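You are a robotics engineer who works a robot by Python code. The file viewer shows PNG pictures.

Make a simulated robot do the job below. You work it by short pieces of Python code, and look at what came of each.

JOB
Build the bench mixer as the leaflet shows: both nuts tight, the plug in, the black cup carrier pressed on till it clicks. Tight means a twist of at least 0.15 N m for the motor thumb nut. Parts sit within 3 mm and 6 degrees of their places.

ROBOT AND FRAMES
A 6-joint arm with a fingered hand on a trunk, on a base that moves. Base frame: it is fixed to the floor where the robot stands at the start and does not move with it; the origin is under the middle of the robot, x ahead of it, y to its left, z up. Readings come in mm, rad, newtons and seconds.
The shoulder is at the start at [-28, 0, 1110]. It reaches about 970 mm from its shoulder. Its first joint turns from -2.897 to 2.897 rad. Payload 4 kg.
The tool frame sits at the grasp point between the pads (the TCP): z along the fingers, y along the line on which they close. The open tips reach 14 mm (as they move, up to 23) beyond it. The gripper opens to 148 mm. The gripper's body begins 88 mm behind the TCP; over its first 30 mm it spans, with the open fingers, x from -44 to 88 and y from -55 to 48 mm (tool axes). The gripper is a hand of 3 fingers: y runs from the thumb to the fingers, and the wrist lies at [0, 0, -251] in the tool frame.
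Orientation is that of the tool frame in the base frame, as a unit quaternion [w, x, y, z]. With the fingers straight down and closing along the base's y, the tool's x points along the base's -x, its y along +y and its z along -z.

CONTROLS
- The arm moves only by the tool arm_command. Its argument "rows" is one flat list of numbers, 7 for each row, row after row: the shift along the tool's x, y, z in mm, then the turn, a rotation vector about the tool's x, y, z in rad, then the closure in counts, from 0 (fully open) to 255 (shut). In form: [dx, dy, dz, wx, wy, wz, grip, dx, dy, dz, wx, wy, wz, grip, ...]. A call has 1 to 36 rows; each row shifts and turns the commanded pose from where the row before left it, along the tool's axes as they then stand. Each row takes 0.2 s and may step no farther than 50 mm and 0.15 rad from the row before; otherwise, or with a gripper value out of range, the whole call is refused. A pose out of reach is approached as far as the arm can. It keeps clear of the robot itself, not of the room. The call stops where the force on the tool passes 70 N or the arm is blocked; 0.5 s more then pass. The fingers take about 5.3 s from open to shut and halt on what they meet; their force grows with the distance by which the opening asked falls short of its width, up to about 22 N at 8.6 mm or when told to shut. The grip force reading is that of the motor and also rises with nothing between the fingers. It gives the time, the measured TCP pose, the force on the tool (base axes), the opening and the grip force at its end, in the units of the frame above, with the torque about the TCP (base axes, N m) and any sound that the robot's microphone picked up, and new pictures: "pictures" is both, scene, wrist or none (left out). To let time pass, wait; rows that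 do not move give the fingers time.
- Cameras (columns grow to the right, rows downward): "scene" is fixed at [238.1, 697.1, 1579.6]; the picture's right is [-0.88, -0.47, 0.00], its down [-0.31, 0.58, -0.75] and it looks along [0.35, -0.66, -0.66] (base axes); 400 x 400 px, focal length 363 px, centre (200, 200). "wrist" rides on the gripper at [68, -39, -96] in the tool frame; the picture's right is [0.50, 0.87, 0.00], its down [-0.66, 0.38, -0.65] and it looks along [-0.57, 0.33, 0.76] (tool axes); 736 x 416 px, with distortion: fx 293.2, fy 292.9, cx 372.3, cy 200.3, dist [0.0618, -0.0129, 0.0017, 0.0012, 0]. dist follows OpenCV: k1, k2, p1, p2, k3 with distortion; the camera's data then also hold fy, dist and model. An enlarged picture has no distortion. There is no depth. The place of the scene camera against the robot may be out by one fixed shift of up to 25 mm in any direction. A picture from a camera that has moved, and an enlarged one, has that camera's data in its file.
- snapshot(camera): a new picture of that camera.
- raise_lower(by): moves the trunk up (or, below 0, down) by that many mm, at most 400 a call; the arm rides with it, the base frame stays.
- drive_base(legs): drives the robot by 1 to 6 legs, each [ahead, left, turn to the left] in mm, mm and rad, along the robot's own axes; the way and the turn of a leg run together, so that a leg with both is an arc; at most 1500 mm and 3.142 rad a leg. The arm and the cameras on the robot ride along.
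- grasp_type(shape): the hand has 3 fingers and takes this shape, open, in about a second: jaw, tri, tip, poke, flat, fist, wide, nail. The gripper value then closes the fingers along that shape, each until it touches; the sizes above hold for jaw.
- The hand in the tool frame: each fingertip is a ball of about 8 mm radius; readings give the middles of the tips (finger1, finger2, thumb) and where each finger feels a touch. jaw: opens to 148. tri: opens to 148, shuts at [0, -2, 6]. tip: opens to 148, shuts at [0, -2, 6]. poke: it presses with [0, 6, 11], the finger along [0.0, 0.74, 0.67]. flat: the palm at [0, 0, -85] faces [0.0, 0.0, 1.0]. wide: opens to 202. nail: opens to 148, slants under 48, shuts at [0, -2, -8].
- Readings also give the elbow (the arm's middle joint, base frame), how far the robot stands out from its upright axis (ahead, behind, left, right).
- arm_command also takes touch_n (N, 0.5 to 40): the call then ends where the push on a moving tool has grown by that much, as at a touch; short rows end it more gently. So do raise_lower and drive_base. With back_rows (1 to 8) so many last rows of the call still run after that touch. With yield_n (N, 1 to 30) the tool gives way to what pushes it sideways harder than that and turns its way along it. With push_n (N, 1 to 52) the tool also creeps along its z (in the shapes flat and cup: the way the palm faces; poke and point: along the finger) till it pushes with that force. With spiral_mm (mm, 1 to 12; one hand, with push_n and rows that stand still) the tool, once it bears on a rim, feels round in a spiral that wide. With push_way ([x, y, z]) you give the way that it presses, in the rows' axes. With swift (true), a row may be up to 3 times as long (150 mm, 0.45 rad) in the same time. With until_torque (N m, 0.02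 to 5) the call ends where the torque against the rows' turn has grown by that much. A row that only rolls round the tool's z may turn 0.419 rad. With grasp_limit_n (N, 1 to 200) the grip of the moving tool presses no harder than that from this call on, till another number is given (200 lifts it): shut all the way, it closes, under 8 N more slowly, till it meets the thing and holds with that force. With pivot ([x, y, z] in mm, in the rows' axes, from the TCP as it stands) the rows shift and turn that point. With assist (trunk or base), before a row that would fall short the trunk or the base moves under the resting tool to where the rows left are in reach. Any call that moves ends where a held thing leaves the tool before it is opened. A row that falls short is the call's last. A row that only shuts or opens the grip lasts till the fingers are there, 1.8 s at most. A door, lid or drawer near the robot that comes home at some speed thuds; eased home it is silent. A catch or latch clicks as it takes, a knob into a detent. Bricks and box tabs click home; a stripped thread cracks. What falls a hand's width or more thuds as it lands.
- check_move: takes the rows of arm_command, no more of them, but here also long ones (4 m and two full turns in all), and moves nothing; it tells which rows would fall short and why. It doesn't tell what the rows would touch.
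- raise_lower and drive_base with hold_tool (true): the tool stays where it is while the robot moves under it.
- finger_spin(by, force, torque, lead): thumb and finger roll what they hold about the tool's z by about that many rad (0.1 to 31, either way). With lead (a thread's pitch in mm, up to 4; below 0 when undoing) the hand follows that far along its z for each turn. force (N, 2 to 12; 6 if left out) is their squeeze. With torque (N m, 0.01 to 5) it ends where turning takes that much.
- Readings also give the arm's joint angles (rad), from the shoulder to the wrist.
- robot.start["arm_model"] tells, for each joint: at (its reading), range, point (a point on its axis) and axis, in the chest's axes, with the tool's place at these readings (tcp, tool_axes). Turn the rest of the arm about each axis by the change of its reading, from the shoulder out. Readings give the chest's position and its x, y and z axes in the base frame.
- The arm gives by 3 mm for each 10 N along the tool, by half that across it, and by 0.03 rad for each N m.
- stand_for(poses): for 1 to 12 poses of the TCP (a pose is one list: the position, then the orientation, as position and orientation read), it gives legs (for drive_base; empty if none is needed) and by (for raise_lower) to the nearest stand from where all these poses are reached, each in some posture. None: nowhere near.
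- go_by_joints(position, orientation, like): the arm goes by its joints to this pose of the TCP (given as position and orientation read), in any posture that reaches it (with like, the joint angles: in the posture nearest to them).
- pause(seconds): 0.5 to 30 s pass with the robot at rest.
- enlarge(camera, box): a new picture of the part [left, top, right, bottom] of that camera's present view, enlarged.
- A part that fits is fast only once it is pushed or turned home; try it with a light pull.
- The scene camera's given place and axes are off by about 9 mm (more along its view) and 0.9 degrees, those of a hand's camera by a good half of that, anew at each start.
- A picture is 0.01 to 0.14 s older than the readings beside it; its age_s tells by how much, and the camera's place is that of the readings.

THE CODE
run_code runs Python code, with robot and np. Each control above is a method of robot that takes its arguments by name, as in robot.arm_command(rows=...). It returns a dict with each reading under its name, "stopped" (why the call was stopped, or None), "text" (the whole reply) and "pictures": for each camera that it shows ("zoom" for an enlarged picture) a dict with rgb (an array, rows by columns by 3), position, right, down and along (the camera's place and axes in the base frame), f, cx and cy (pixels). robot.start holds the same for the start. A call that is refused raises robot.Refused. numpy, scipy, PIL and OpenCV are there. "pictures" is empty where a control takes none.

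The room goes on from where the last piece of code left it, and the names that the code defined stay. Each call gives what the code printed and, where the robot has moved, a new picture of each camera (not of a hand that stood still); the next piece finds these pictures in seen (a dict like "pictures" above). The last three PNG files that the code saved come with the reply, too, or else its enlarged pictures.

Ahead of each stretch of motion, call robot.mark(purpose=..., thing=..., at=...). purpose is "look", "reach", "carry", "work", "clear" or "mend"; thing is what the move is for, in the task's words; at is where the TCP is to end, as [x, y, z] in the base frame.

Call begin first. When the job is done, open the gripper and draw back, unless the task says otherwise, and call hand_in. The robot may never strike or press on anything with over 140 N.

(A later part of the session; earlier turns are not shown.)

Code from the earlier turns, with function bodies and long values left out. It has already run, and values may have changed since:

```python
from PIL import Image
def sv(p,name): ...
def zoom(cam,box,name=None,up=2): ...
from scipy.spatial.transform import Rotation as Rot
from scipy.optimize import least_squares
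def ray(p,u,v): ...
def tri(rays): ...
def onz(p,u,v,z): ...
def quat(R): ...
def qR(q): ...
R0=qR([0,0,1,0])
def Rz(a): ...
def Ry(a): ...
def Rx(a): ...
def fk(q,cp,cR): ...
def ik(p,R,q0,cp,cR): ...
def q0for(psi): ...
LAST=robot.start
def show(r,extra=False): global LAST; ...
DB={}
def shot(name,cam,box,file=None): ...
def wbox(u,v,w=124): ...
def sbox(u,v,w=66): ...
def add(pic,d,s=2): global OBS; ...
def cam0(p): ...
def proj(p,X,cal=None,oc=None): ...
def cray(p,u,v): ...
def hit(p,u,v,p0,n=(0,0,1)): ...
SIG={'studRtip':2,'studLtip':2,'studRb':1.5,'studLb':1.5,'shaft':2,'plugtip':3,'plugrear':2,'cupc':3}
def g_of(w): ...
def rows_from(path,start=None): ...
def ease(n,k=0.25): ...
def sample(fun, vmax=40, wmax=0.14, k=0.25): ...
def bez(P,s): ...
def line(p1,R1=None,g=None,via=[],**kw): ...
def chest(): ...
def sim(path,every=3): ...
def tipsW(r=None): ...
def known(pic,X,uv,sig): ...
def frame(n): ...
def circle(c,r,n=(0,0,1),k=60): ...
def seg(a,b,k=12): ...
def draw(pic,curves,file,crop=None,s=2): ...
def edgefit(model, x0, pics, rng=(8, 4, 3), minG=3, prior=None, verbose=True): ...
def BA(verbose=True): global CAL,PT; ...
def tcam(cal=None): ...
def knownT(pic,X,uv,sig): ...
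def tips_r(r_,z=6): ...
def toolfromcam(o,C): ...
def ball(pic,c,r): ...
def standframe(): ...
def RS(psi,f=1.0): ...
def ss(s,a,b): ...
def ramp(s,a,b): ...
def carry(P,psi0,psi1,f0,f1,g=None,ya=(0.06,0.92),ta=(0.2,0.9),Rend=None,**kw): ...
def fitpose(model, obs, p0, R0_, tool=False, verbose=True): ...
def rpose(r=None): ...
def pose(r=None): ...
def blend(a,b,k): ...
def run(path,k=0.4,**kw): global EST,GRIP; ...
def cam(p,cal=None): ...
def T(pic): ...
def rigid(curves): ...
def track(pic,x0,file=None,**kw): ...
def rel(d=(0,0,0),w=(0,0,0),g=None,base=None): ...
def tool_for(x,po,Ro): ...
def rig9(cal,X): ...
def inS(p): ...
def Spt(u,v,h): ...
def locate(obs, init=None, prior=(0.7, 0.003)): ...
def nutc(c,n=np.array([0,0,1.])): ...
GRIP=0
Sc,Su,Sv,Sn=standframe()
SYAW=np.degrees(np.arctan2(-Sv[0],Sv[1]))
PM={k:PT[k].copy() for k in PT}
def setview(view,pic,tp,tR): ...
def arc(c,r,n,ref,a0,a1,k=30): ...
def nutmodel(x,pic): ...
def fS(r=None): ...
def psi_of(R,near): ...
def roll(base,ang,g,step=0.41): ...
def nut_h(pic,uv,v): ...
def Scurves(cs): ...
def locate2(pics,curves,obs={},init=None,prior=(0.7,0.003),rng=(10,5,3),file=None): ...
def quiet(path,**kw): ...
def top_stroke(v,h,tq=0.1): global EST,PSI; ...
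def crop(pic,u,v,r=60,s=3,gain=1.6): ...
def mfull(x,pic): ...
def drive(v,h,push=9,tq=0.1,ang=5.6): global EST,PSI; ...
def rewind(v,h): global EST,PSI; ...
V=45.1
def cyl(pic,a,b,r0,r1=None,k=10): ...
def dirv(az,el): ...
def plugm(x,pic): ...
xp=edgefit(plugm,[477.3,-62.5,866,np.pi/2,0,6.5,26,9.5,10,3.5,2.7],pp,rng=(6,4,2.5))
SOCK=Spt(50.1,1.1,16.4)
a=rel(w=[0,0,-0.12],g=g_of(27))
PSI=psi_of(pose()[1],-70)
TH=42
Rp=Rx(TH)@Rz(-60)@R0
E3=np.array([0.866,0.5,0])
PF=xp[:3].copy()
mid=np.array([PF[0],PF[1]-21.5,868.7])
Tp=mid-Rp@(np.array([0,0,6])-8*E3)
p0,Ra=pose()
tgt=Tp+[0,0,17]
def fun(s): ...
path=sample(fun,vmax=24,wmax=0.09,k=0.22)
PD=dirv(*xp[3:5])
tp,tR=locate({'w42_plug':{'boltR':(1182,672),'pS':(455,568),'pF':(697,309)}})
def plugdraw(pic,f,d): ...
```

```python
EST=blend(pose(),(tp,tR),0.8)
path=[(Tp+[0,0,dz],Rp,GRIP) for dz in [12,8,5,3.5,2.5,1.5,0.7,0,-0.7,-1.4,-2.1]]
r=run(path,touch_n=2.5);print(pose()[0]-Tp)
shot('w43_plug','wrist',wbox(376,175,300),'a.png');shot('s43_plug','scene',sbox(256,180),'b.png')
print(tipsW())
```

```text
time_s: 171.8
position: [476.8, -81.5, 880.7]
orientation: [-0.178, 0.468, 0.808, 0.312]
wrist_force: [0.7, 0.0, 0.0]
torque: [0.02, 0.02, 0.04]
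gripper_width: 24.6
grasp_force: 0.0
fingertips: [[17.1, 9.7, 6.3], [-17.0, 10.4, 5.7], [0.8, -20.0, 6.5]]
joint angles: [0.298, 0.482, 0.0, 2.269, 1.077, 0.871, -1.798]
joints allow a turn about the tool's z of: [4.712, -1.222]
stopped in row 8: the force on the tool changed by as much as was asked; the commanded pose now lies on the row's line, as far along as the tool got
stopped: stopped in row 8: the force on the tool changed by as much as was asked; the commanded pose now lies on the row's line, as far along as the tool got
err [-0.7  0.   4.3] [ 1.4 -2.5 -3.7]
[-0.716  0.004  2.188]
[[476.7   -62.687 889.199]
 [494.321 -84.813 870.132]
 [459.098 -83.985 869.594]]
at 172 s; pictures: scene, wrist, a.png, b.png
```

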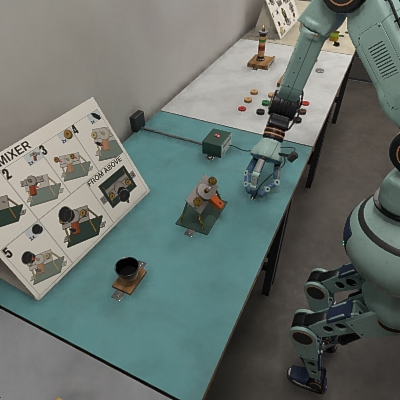

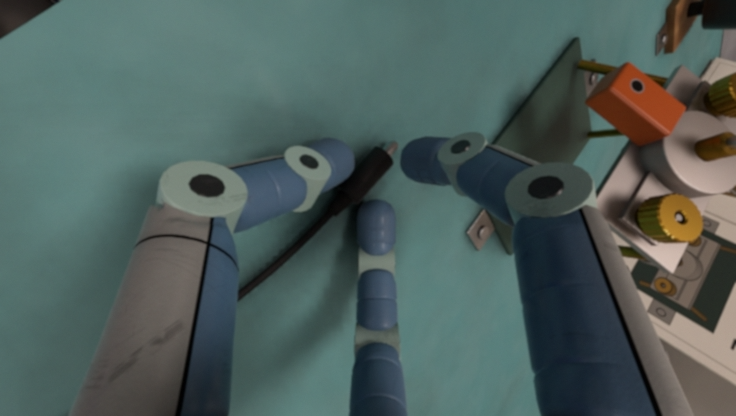

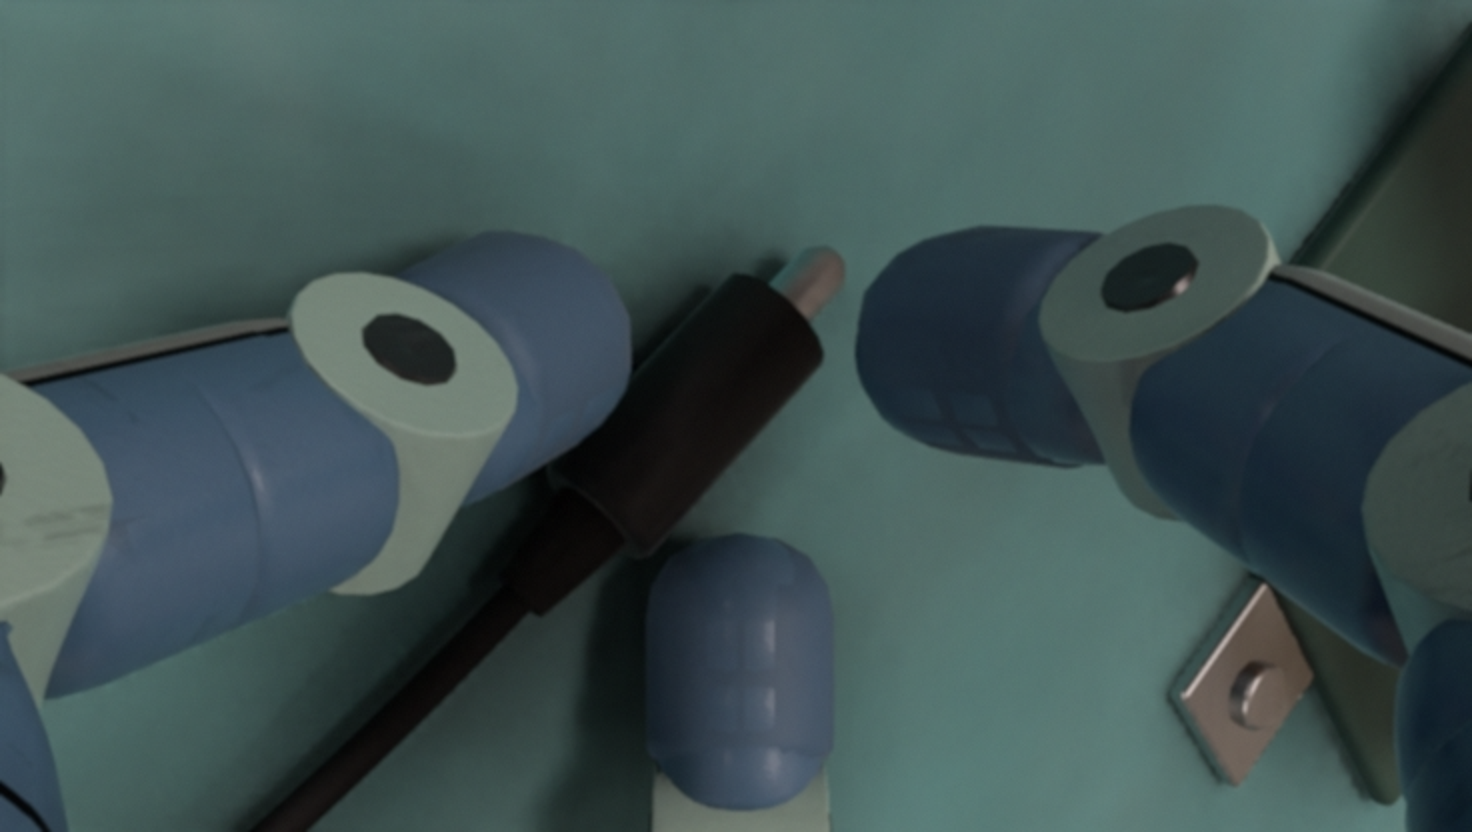

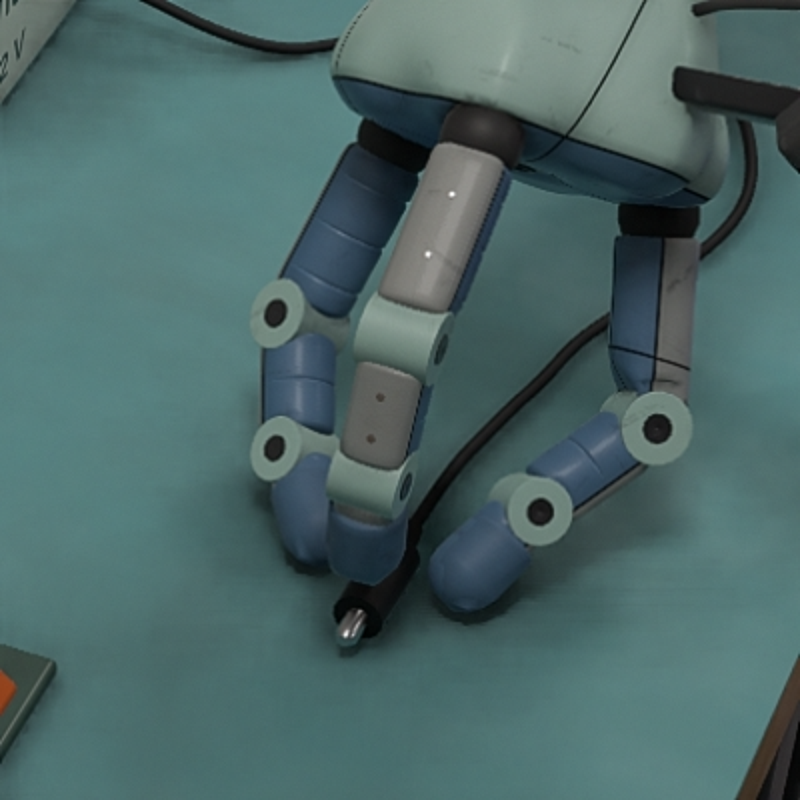

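```python
tp,tR=locate({'w43_plug':{'boltR':(1262,697),'pS':(525,598),'pF':(779,315)}},init=blend((Tp+[0,0,1.8],Rp),rpose(),0.4))
print(tp-Tp);assert np.linalg.norm((tp-Tp)[:2])<1.5
EST=(tp,tR)
z0=tp[2]-Tp[2]
path=[(Tp+[0,0.3,z0-0.9],Rp,g_of(21)),(Tp+[0,0.3,z0-1.7],Rp,g_of(10)),(Tp+[0,0.3,z0-2.0],Rp,g_of(10))]
path+=[path[-1]]*3
r=run(path,grasp_limit_n=9,k=0.15);print(tipsW())
shot('w44_plug','wrist',wbox(376,175,300),'a.png');shot('s44_plug','scene',sbox(256,180),'b.png')
```

```text
loc [-0.   -0.3  -0.01] [ 2.5 -0.6 -1.3] [ 0.5 -0.5 -1.7 -1.   1.1  3.5 -0.  -0.4 -0.   0.8 -0.2 -0.4]
[-0.29  -0.295  1.946]
time_s: 173.6
position: [477.1, -82.1, 879.5]
orientation: [-0.182, 0.466, 0.809, 0.308]
wrist_force: [-0.5, -0.7, 3.7]
mean force: [0.45, -0.73, 2.85]
torque: [-0.03, -0.03, -0.02]
gripper_width: 12.0
grasp_force: 8.4
fingertips: [[4.0, 1.9, 1.4], [-7.8, 6.6, 4.0], [-0.3, -10.6, 3.8]]
touch: [-, [-7.1, 2.1, 8.8], [-3.4, -6.9, 6.1]]
joint angles: [0.297, 0.487, 0.0, 2.262, 1.063, 0.871, -1.787]
joints allow a turn about the tool's z of: [4.712, -1.222]
stopped: None
err [-0.4 -0.9  1. ] [-1.2  6.1  4.3]
[[476.739 -77.882 881.41 ]
 [486.683 -81.956 874.157]
 [468.037 -83.736 873.013]]
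at 174 s; pictures: scene, wrist, a.png, b.png
```

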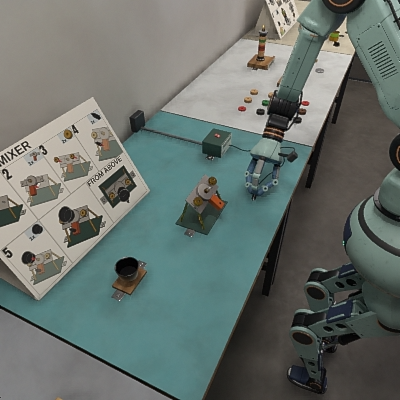

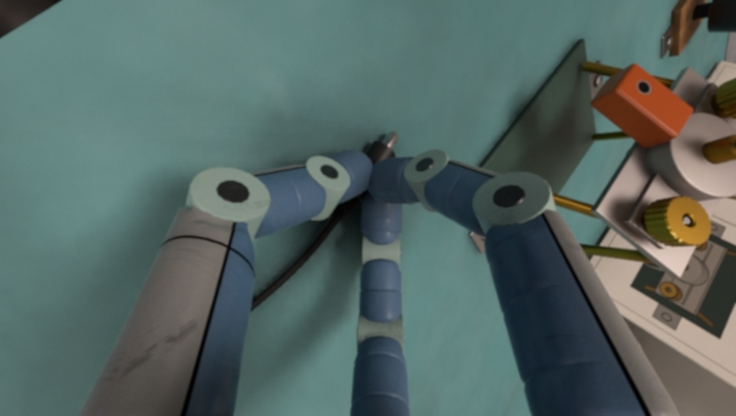

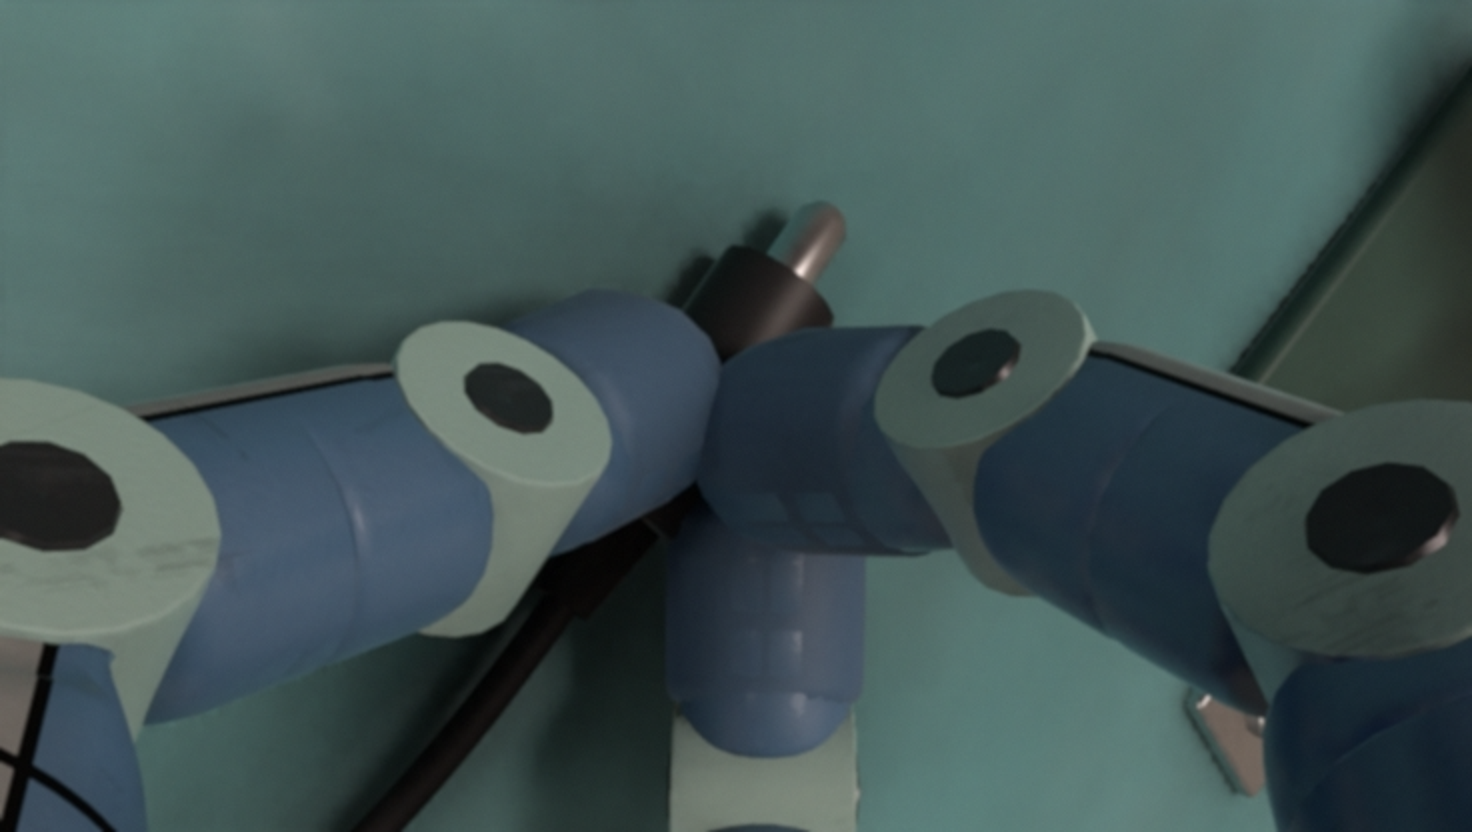

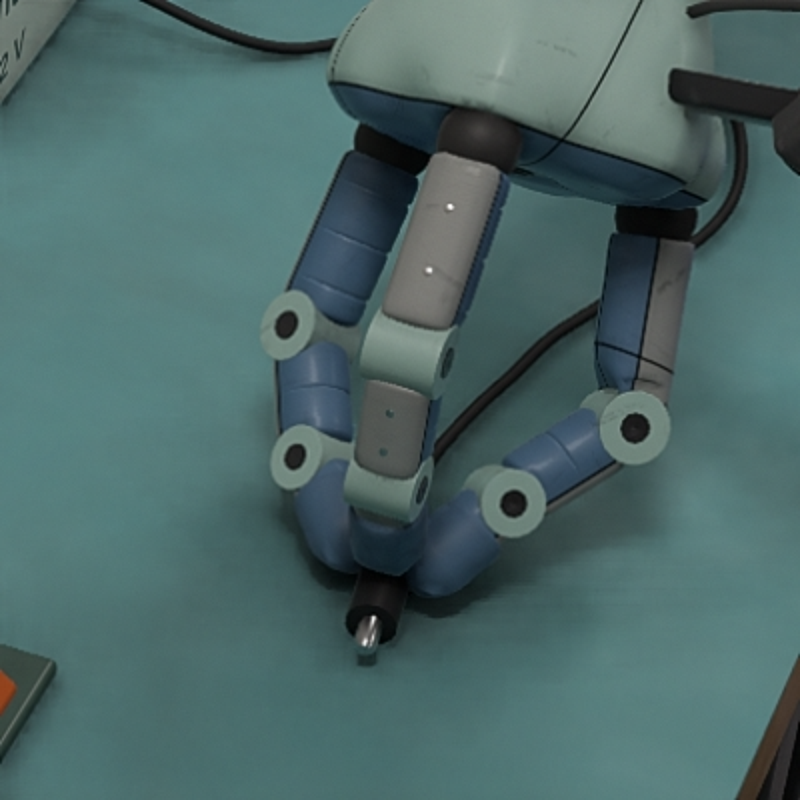

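```python
tp,tR=pose();setview('w44','w44_plug',tp,tR)
def fitplug(obs,x0):
    S_={'tip':8.7,'F':0,'R':-26.2,'S':-36.5}
    def f(x):
        d=dirv(x[3],x[4]);res=[]
        for pic,dd in obs.items():
            for k,uv in dd.items(): res+=list(proj(pic,x[:3]+S_[k]*d)-np.array(uv)/2)
        return np.array(res)
    s=least_squares(f,x0,x_scale='jac');print(s.fun.round(1));return s.x
x=fitplug({'w44_plug':{'tip':(826,218),'F':(782,286),'S':(566,603)},'s44_plug':{'tip':(367,643),'F':(371,623)}},xp[:5]);print(x[:3],np.degrees(x[3:]))
d=dirv(*x[3:5])
for t in list(tp+np.array(LAST['fingertips'])@tR.T)+[tp+tR@np.array(t) for t in LAST['touch'][1:]]:
    q=t-x[:3];s_=q@d;lat=np.cross(d,[0,0,1]);lat/=np.linalg.norm(lat);print(round(s_,1),round(q@lat,1),round(q@np.cross(lat,d),1))
draw('w44_plug',plugdraw('w44_plug',x[:3],d),'a.png',crop=[300,150,1300,780]);draw('s44_plug',plugdraw('s44_plug',x[:3],d),'b.png',s=5,crop=[600,1100,1400,1750])
```

```text
[ 0.4 -0.1 -0.4 -0.4 -0.2  0.5 -2.   1.8  1.6 -1.6]
[473.033 -61.385 867.394] [94.367 -8.675]
-17.8 2.9 10.6
-21.5 12.5 2.7
-21.6 -6.2 1.4
-18.5 8.4 -1.5
-20.7 -1.4 -0.7
at 174 s; pictures: a.png, b.png
```

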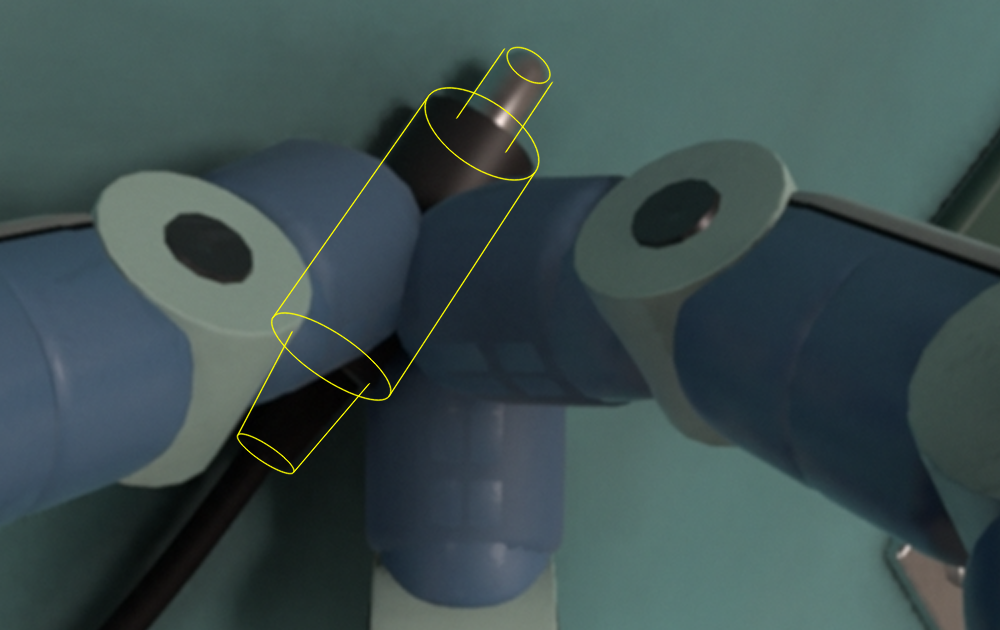

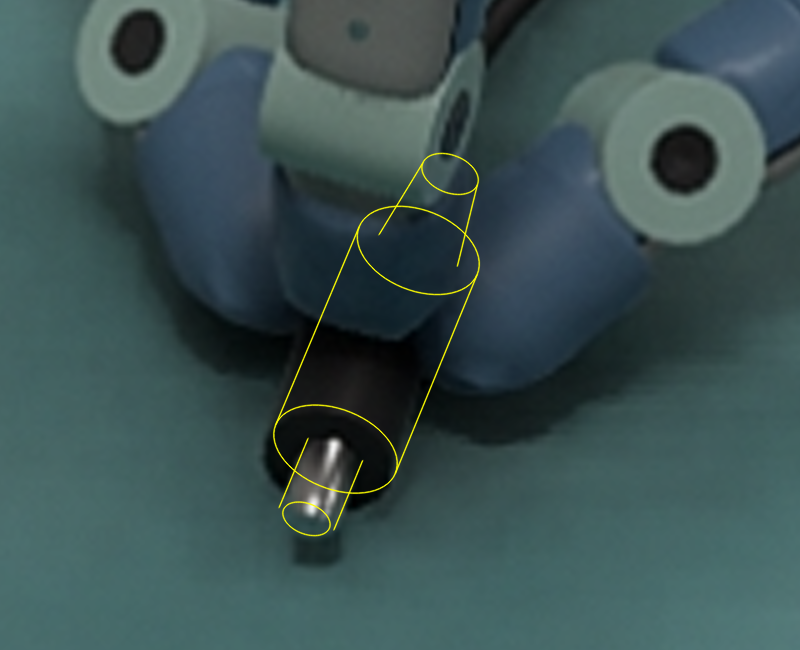

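```python
shot('w44_st','wrist',wbox(590,160,300),'a.png');shot('w44_z','wrist',wbox(365,175,190),'b.png')
print(2*proj('w44_st',[PM['studRtip'],PM['plateBR'],PM['plateTR'],SOCK]))
Image.fromarray(np.hstack([crop('s43_plug',370,590,r=100,s=3,gain=2),crop('s44_plug',370,590,r=100,s=3,gain=2)])).save('c.png')
```

```text
[[1200.453  703.082]
 [ 807.457  657.636]
 [1173.278  968.589]
 [1016.096   69.674]]
at 174 s; pictures: a.png, b.png, c.png
```

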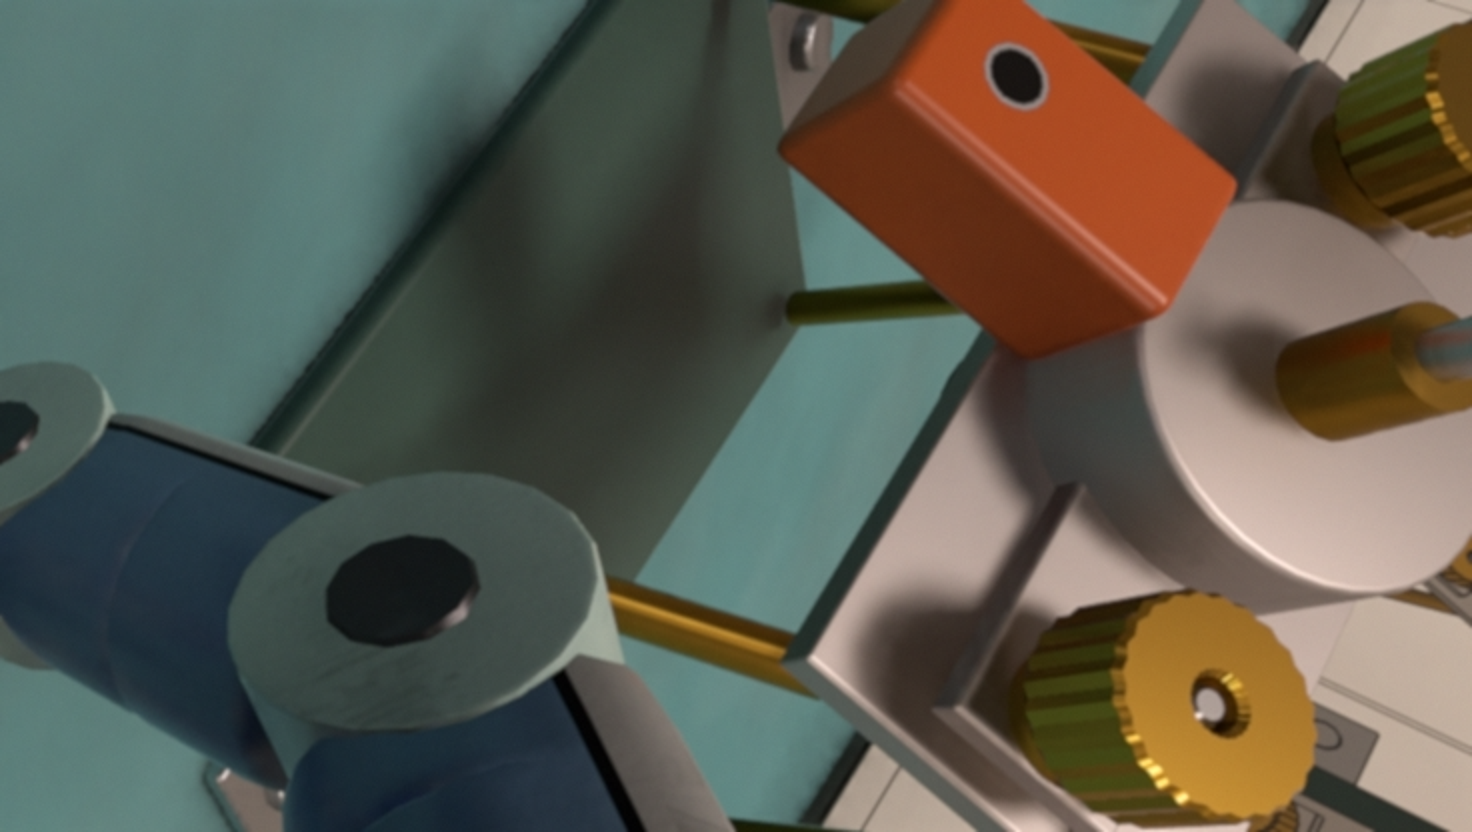

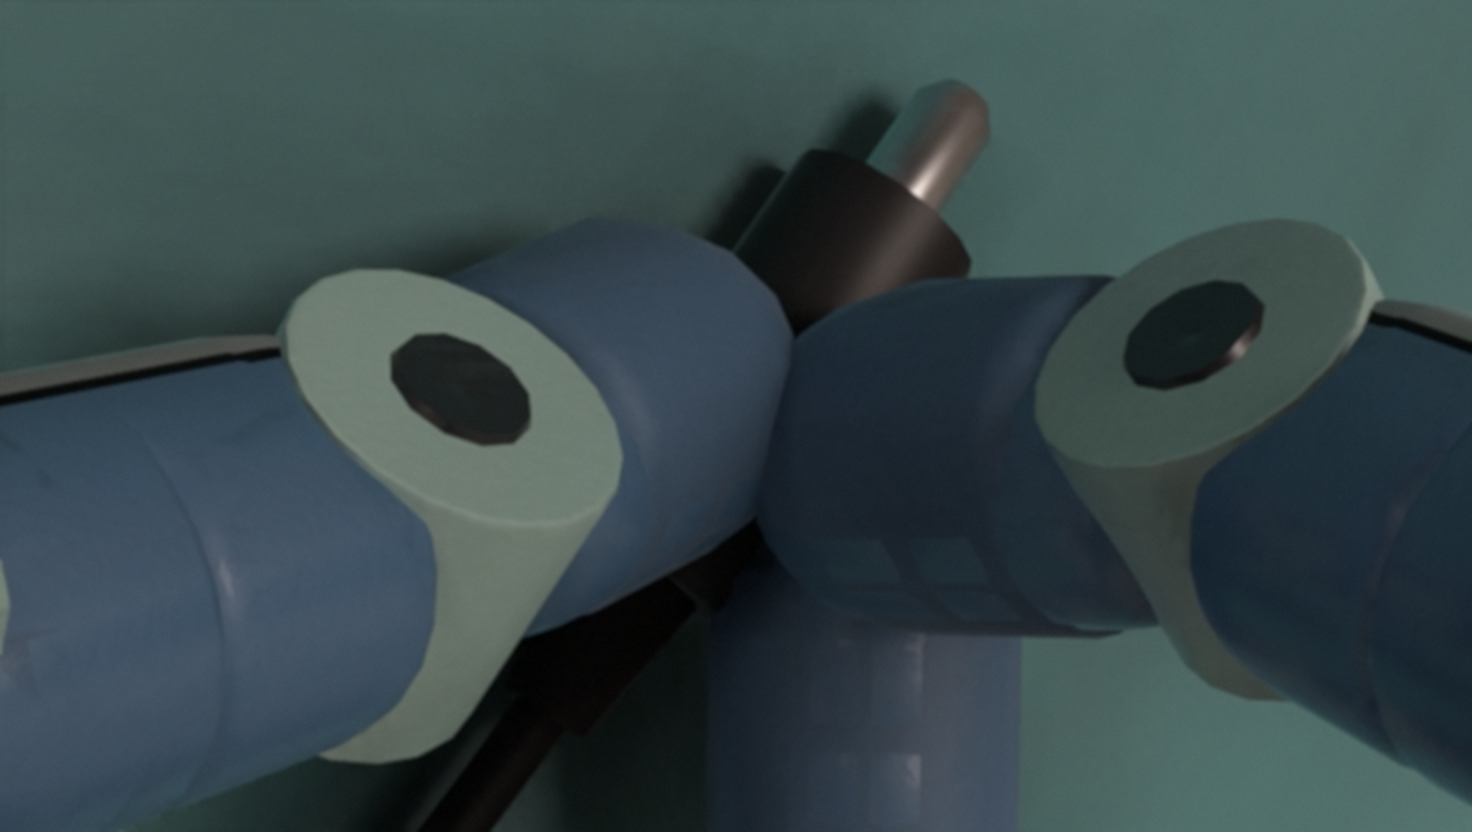

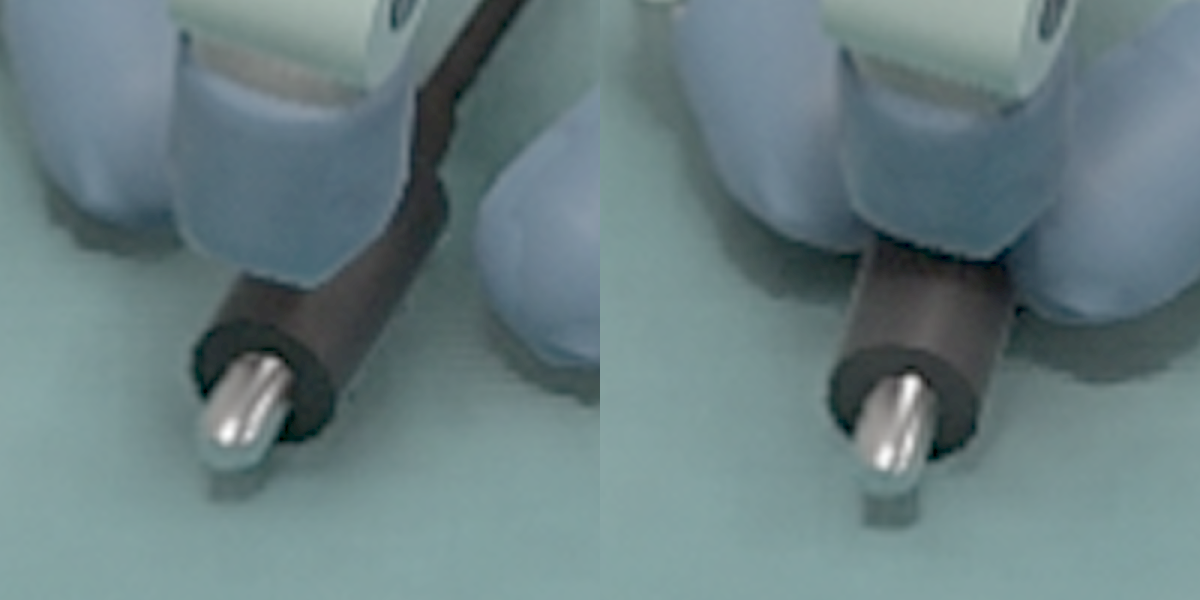

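```python
PM['sockS']=SOCK;SIG['sockS']=2;SIG['boltL']=1.0
tp,tR=locate({'w44_st':{'studRtip':(1209,705),'plateBR':(810,660),'boltL':(812,42),'sockS':(1017,76)}})
setview('w44','w44_plug',tp,tR);EST=(tp,tR)
x=fitplug({'w44_z':{'tip':(958,106),'F':(889,211),'S':(546,709)},'s44_plug':{'tip':(367.7,646),'F':(371,625)}},xp[:5]);print(x[:3],np.degrees(x[3:]))
def pm2(x,pic):
    f=x[:3];d=dirv(x[3],x[4]);ref=cam(DB[pic])[0]-f
    cs=cyl(pic,f+4*d,f+7*d,2.75,k=6)
    if ref@d>0: cs+=cyl(pic,f-1*d,f-9*d,6.03)+[arc(f-0.3*d,5.9,d,ref,-140,140,24)]
    else:
        cs+=[arc(f-0.3*d,5.9,d,ref,-80,80,20),arc(f+8.5*d,2.3,d,ref,-60,60,8)]
        for c in cyl(pic,f-1*d,f-7*d,6.03):
            if proj(pic,c[0])[0]<proj(pic,f)[0]: cs.append(c)
        for c in cyl(pic,f-28*d,f-35.5*d,3.7,2.8):
            if proj(pic,c[0])[0]>proj(pic,f-28*d)[0]: cs.append(c)
    return cs
x=edgefit(pm2,x,['w44_z','s44_plug'],rng=(4,3,2),minG=2);print(x[:3],np.degrees(x[3:]))
def relplug(x):
    d=dirv(*x[3:5]);tp,tR=pose()
    for t in list(tp+np.array(LAST['fingertips'])@tR.T)+[tp+tR@np.array(t) for t in LAST.get('touch',[]) if t is not None and not isinstance(t,str)]:
        q=t-x[:3];s_=q@d;lat=np.cross(d,-tR[:,2]);lat/=np.linalg.norm(lat);print(round(s_,1),round(q@lat,1),round(q@np.cross(lat,d),1))
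    print('in tool',tR.T@(x[:3]-tp),tR.T@d)
relplug(x);d=dirv(*x[3:5]);x44=x
draw('w44_z',plugdraw('w44_z',x[:3],d),'a.png',crop=[300,50,1300,830]);draw('s44_plug',plugdraw('s44_plug',x[:3],d)+[ball('s44_plug',t,8) for t in tp+np.array(LAST['fingertips'])@tR.T],'b.png',s=5,crop=[600,1100,1400,1750])
```

```text
loc [-0.13 -0.27 -0.12] [1.1 2.9 4.1] [-2.1  0.4  0.4  0.3 -0.1 -1.2  0.2 -0.6 -0.2 -0.4 -0.2  0.4  1.   1.4]
[ 0.8 -0.4 -1.   0.1  0.1  0.1 -2.2  1.2  1.5 -1.6]
[473.014 -61.404 866.704] [95.025 -7.548]
fit [473.496 -60.993 865.814   1.734  -0.011] n 116 med 0.48 inl 0.78
[473.496 -60.993 865.814] [99.37  -0.631]
-16.9 2.7 14.2
-22.4 10.8 5.7
-21.2 -7.9 7.1
-19.8 6.3 1.6
-21.0 -3.4 4.2
in tool [ 7.74  0.22 23.25] [0.707 0.226 0.67 ]
at 174 s; pictures: a.png, b.png
```

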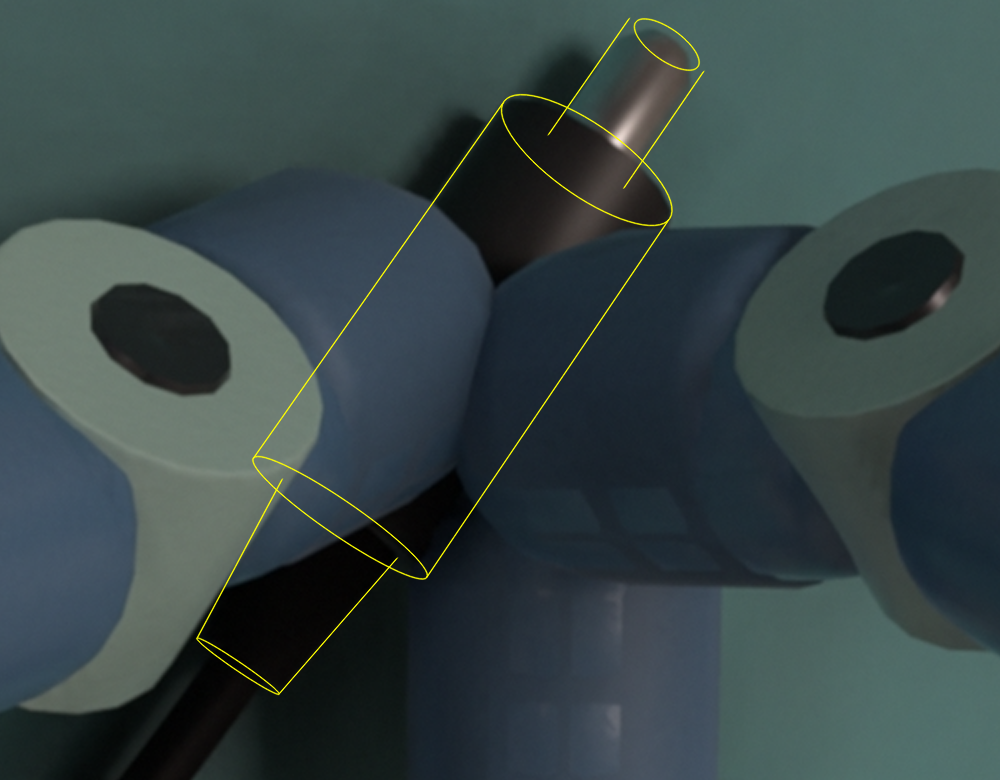

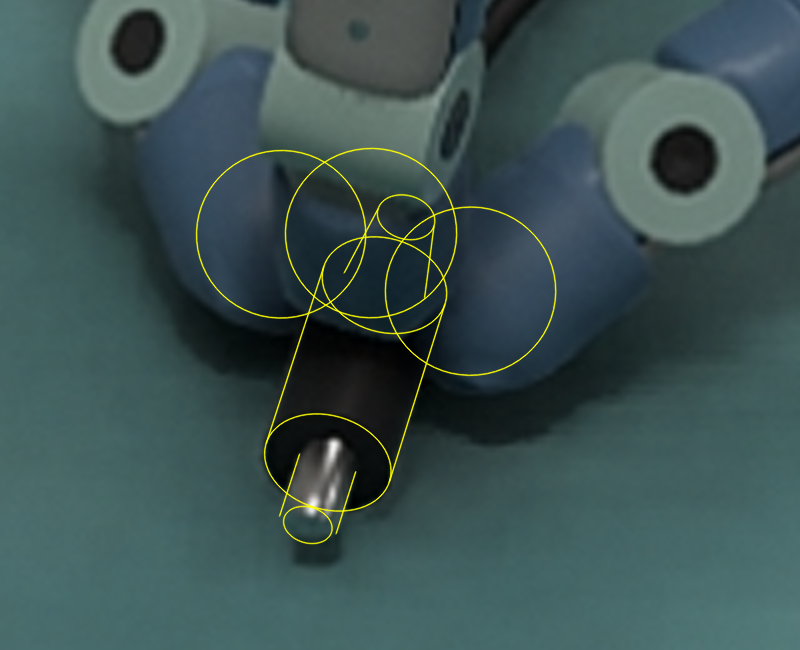

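```python
a=rel();dn=[float(v) for v in pose()[1].T@[0,0,-1]]
p0,Ra=pose()
path=[a,(p0-[0,0,1.5],Ra,GRIP),(p0-[0,0,3],Ra,GRIP)]
path+=[path[-1]]*4
r=run(path,grasp_limit_n=3.5,push_n=10,push_way=dn);print(tipsW(),pose()[0]-Tp)
shot('w45_z','wrist',wbox(365,175,190),'a.png');shot('s45_plug','scene',sbox(256,180),'b.png');shot('w45_st','wrist',wbox(590,160,300))
Image.fromarray(np.hstack([crop('s44_plug',370,590,r=100,s=3,gain=2),crop('s45_plug',370,590,r=100,s=3,gain=2)])).save('c.png')
```

```text
time_s: 175.2
position: [476.9, -81.8, 877.6]
orientation: [-0.181, 0.466, 0.81, 0.308]
wrist_force: [-1.2, -1.6, 9.9]
mean force: [-1.27, -1.25, 11.01]
torque: [-0.01, 0.01, 0.0]
gripper_width: 12.9
grasp_force: 3.4
fingertips: [[6.3, 4.3, 2.8], [-8.1, 8.2, 3.1], [-0.3, -10.6, 3.8]]
touch: [-, [-8.0, 2.3, 7.7], [-2.5, -8.1, 6.6]]
joint angles: [0.295, 0.492, 0.0, 2.26, 1.065, 0.869, -1.791]
joints allow a turn about the tool's z of: [4.712, -1.222]
stopped: None
err [-0.4 -0.2  2.1] [-3.7  0.3 -0.1]
[[477.451 -74.263 880.585]
 [488.034 -81.852 873.3  ]
 [467.851 -83.449 871.097]] [-0.616 -0.296 -0.912]
at 175 s; pictures: scene, wrist, a.png, b.png, c.png
```

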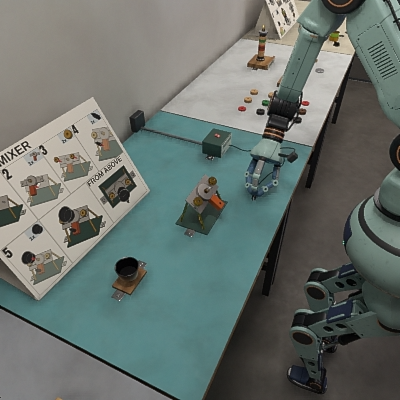

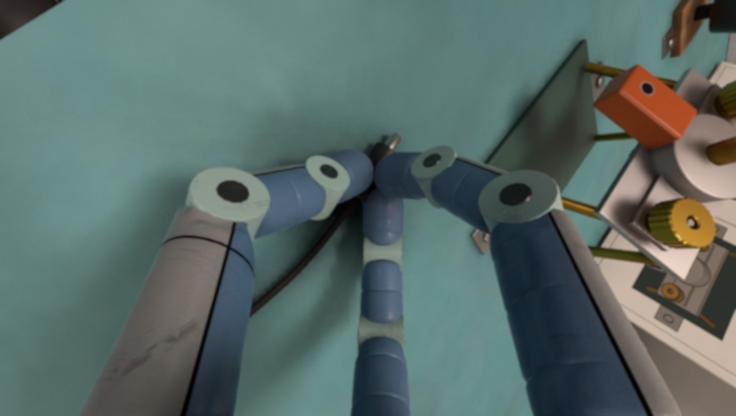

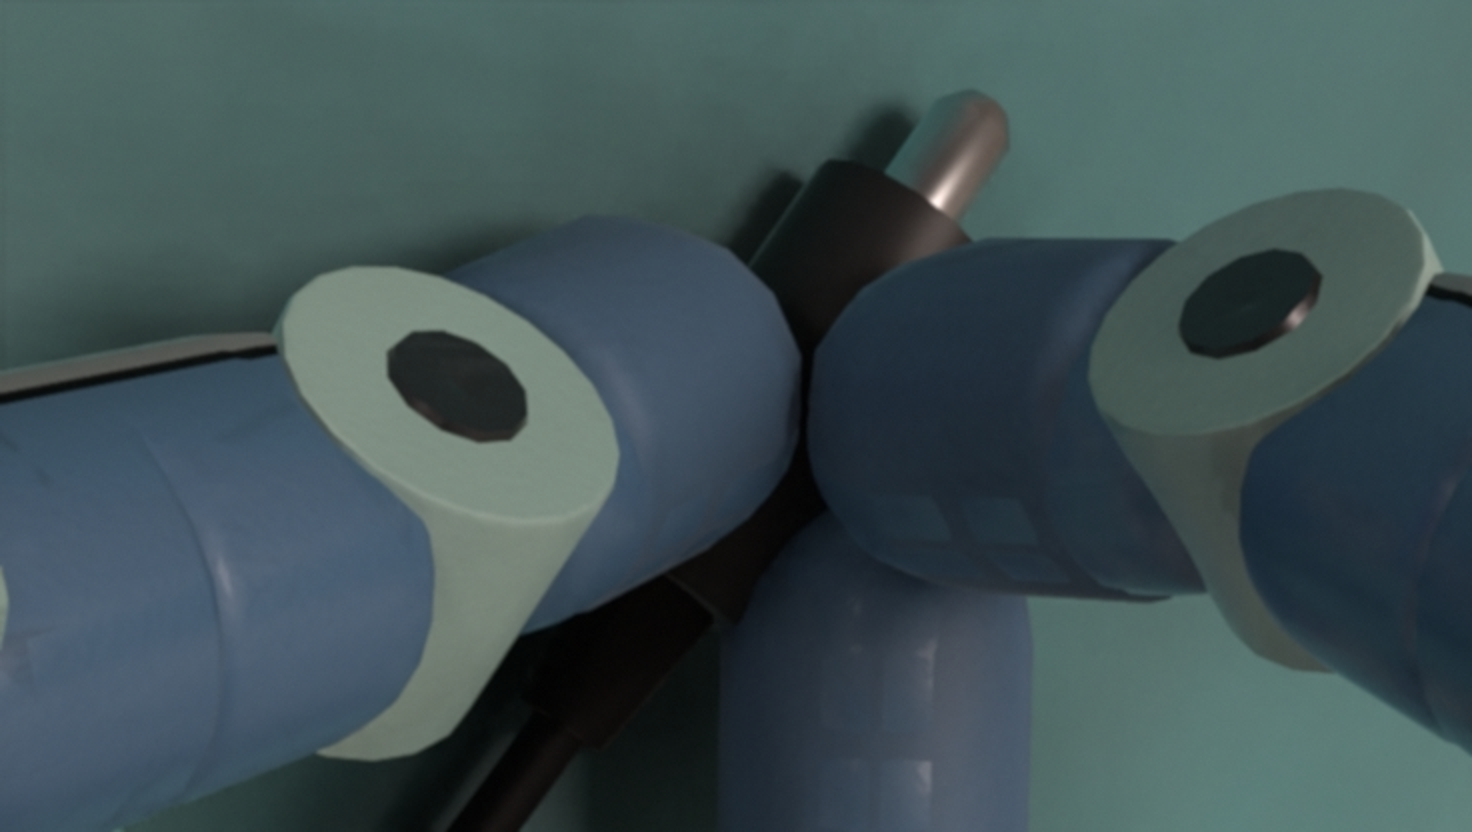

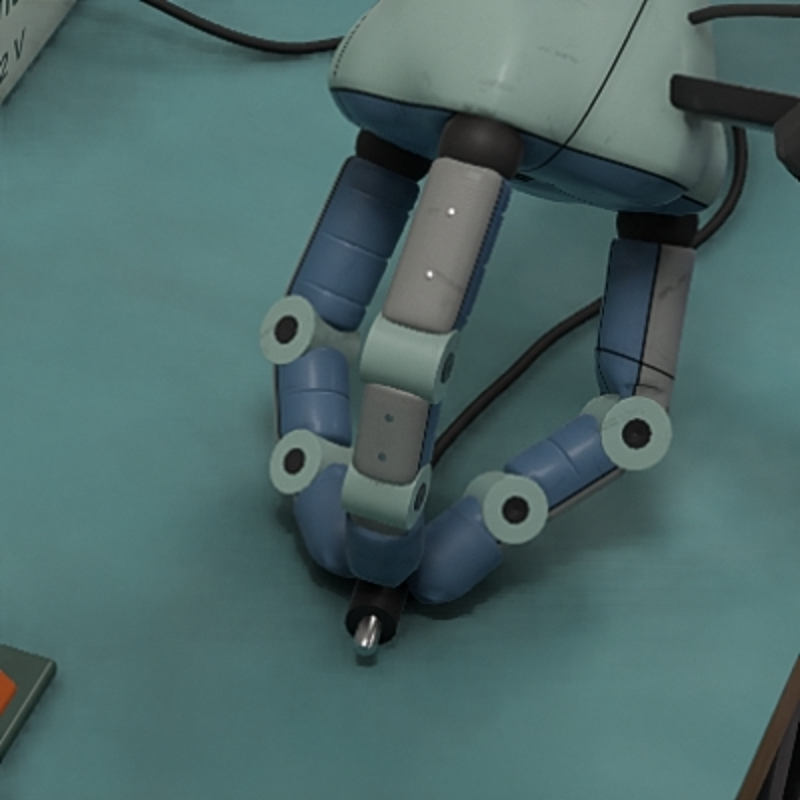

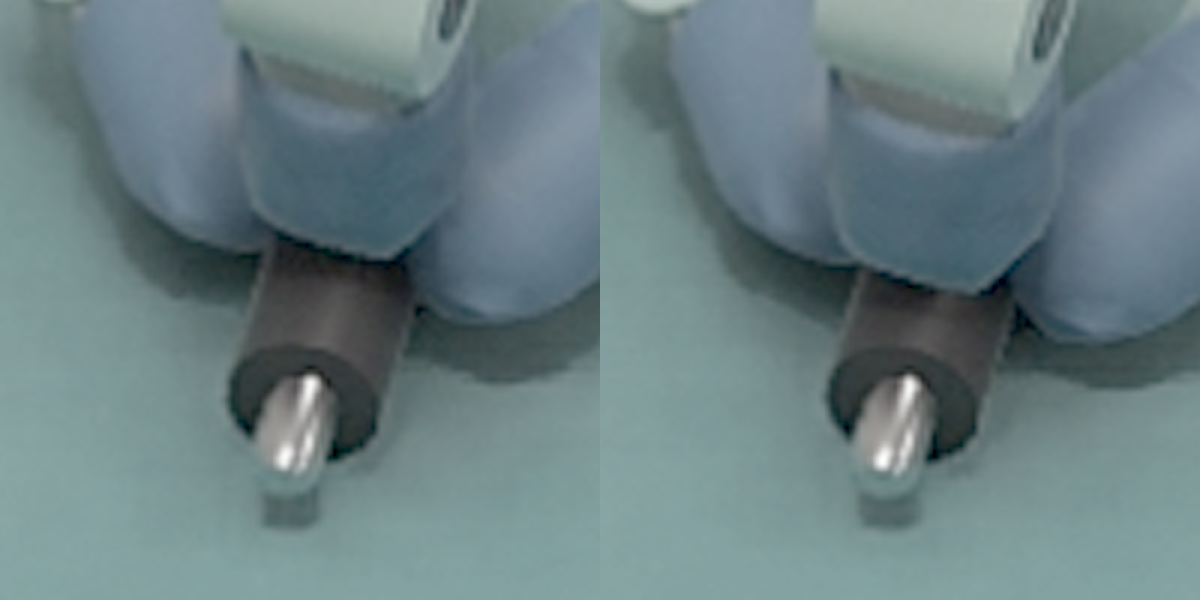

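```python
a=rel(g=g_of(18))
r=run([a]*4,grasp_limit_n=5,push_n=11,push_way=dn);print(tipsW(),pose()[0]-Tp)
shot('s46a_plug','scene',sbox(256,180))
a=rel(g=g_of(9))
r=run([a]*5,grasp_limit_n=5,push_n=7,push_way=dn);print(tipsW(),pose()[0]-Tp)
shot('w46_z','wrist',wbox(365,175,190),'a.png');shot('s46_plug','scene',sbox(256,180),'b.png');shot('w46_st','wrist',wbox(590,160,300))
Image.fromarray(np.hstack([crop('s46a_plug',370,590,r=100,s=3,gain=2),crop('s46_plug',370,590,r=100,s=3,gain=2)])).save('c.png')
```

```text
time_s: 176.9
position: [477.1, -80.4, 878.4]
orientation: [-0.183, 0.465, 0.81, 0.308]
wrist_force: [-0.8, -0.5, 4.9]
mean force: [-0.84, -0.19, 4.32]
torque: [-0.05, 0.01, 0.0]
gripper_width: 16.7
grasp_force: 0.0
fingertips: [[9.4, 5.3, 3.8], [-9.3, 10.6, 3.7], [-0.2, -12.3, 3.9]]
touch: [-, [-8.4, 3.3, 5.3], [-3.9, -11.4, 10.7]]
joint angles: [0.295, 0.496, 0.0, 2.26, 1.065, 0.869, -1.791]
joints allow a turn about the tool's z of: [4.712, -1.222]
stopped: None
err [0.2 1.4 0.8] [2.2 2.6 2.8]
[[476.94  -69.837 882.792]
 [490.895 -79.87  873.714]
 [466.516 -82.573 871.343]] [-0.416  1.104 -0.112]
time_s: 178.1
position: [476.7, -81.8, 876.0]
orientation: [-0.183, 0.465, 0.81, 0.308]
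wrist_force: [-1.6, -0.1, 8.1]
mean force: [-1.02, -0.8, 5.95]
torque: [0.01, 0.1, -0.01]
gripper_width: 15.3
grasp_force: 5.1
fingertips: [[8.4, 5.3, 3.7], [-10.1, 9.5, 3.7], [-0.2, -11.0, 4.2]]
touch: [[5.3, 4.1, 12.2], [-9.5, 3.3, 5.4], [-3.7, -8.8, 7.9]]
joint angles: [0.297, 0.497, 0.0, 2.258, 1.066, 0.869, -1.792]
joints allow a turn about the tool's z of: [4.712, -1.222]
stopped: None
err [-0.4 -1.4 -2.4] [0. 0. 0.]
[[477.042 -71.944 879.884]
 [489.944 -82.198 870.487]
 [467.238 -83.28  869.147]] [-0.816 -0.296 -2.512]
at 178 s; pictures: scene, wrist, a.png, b.png, c.png
```

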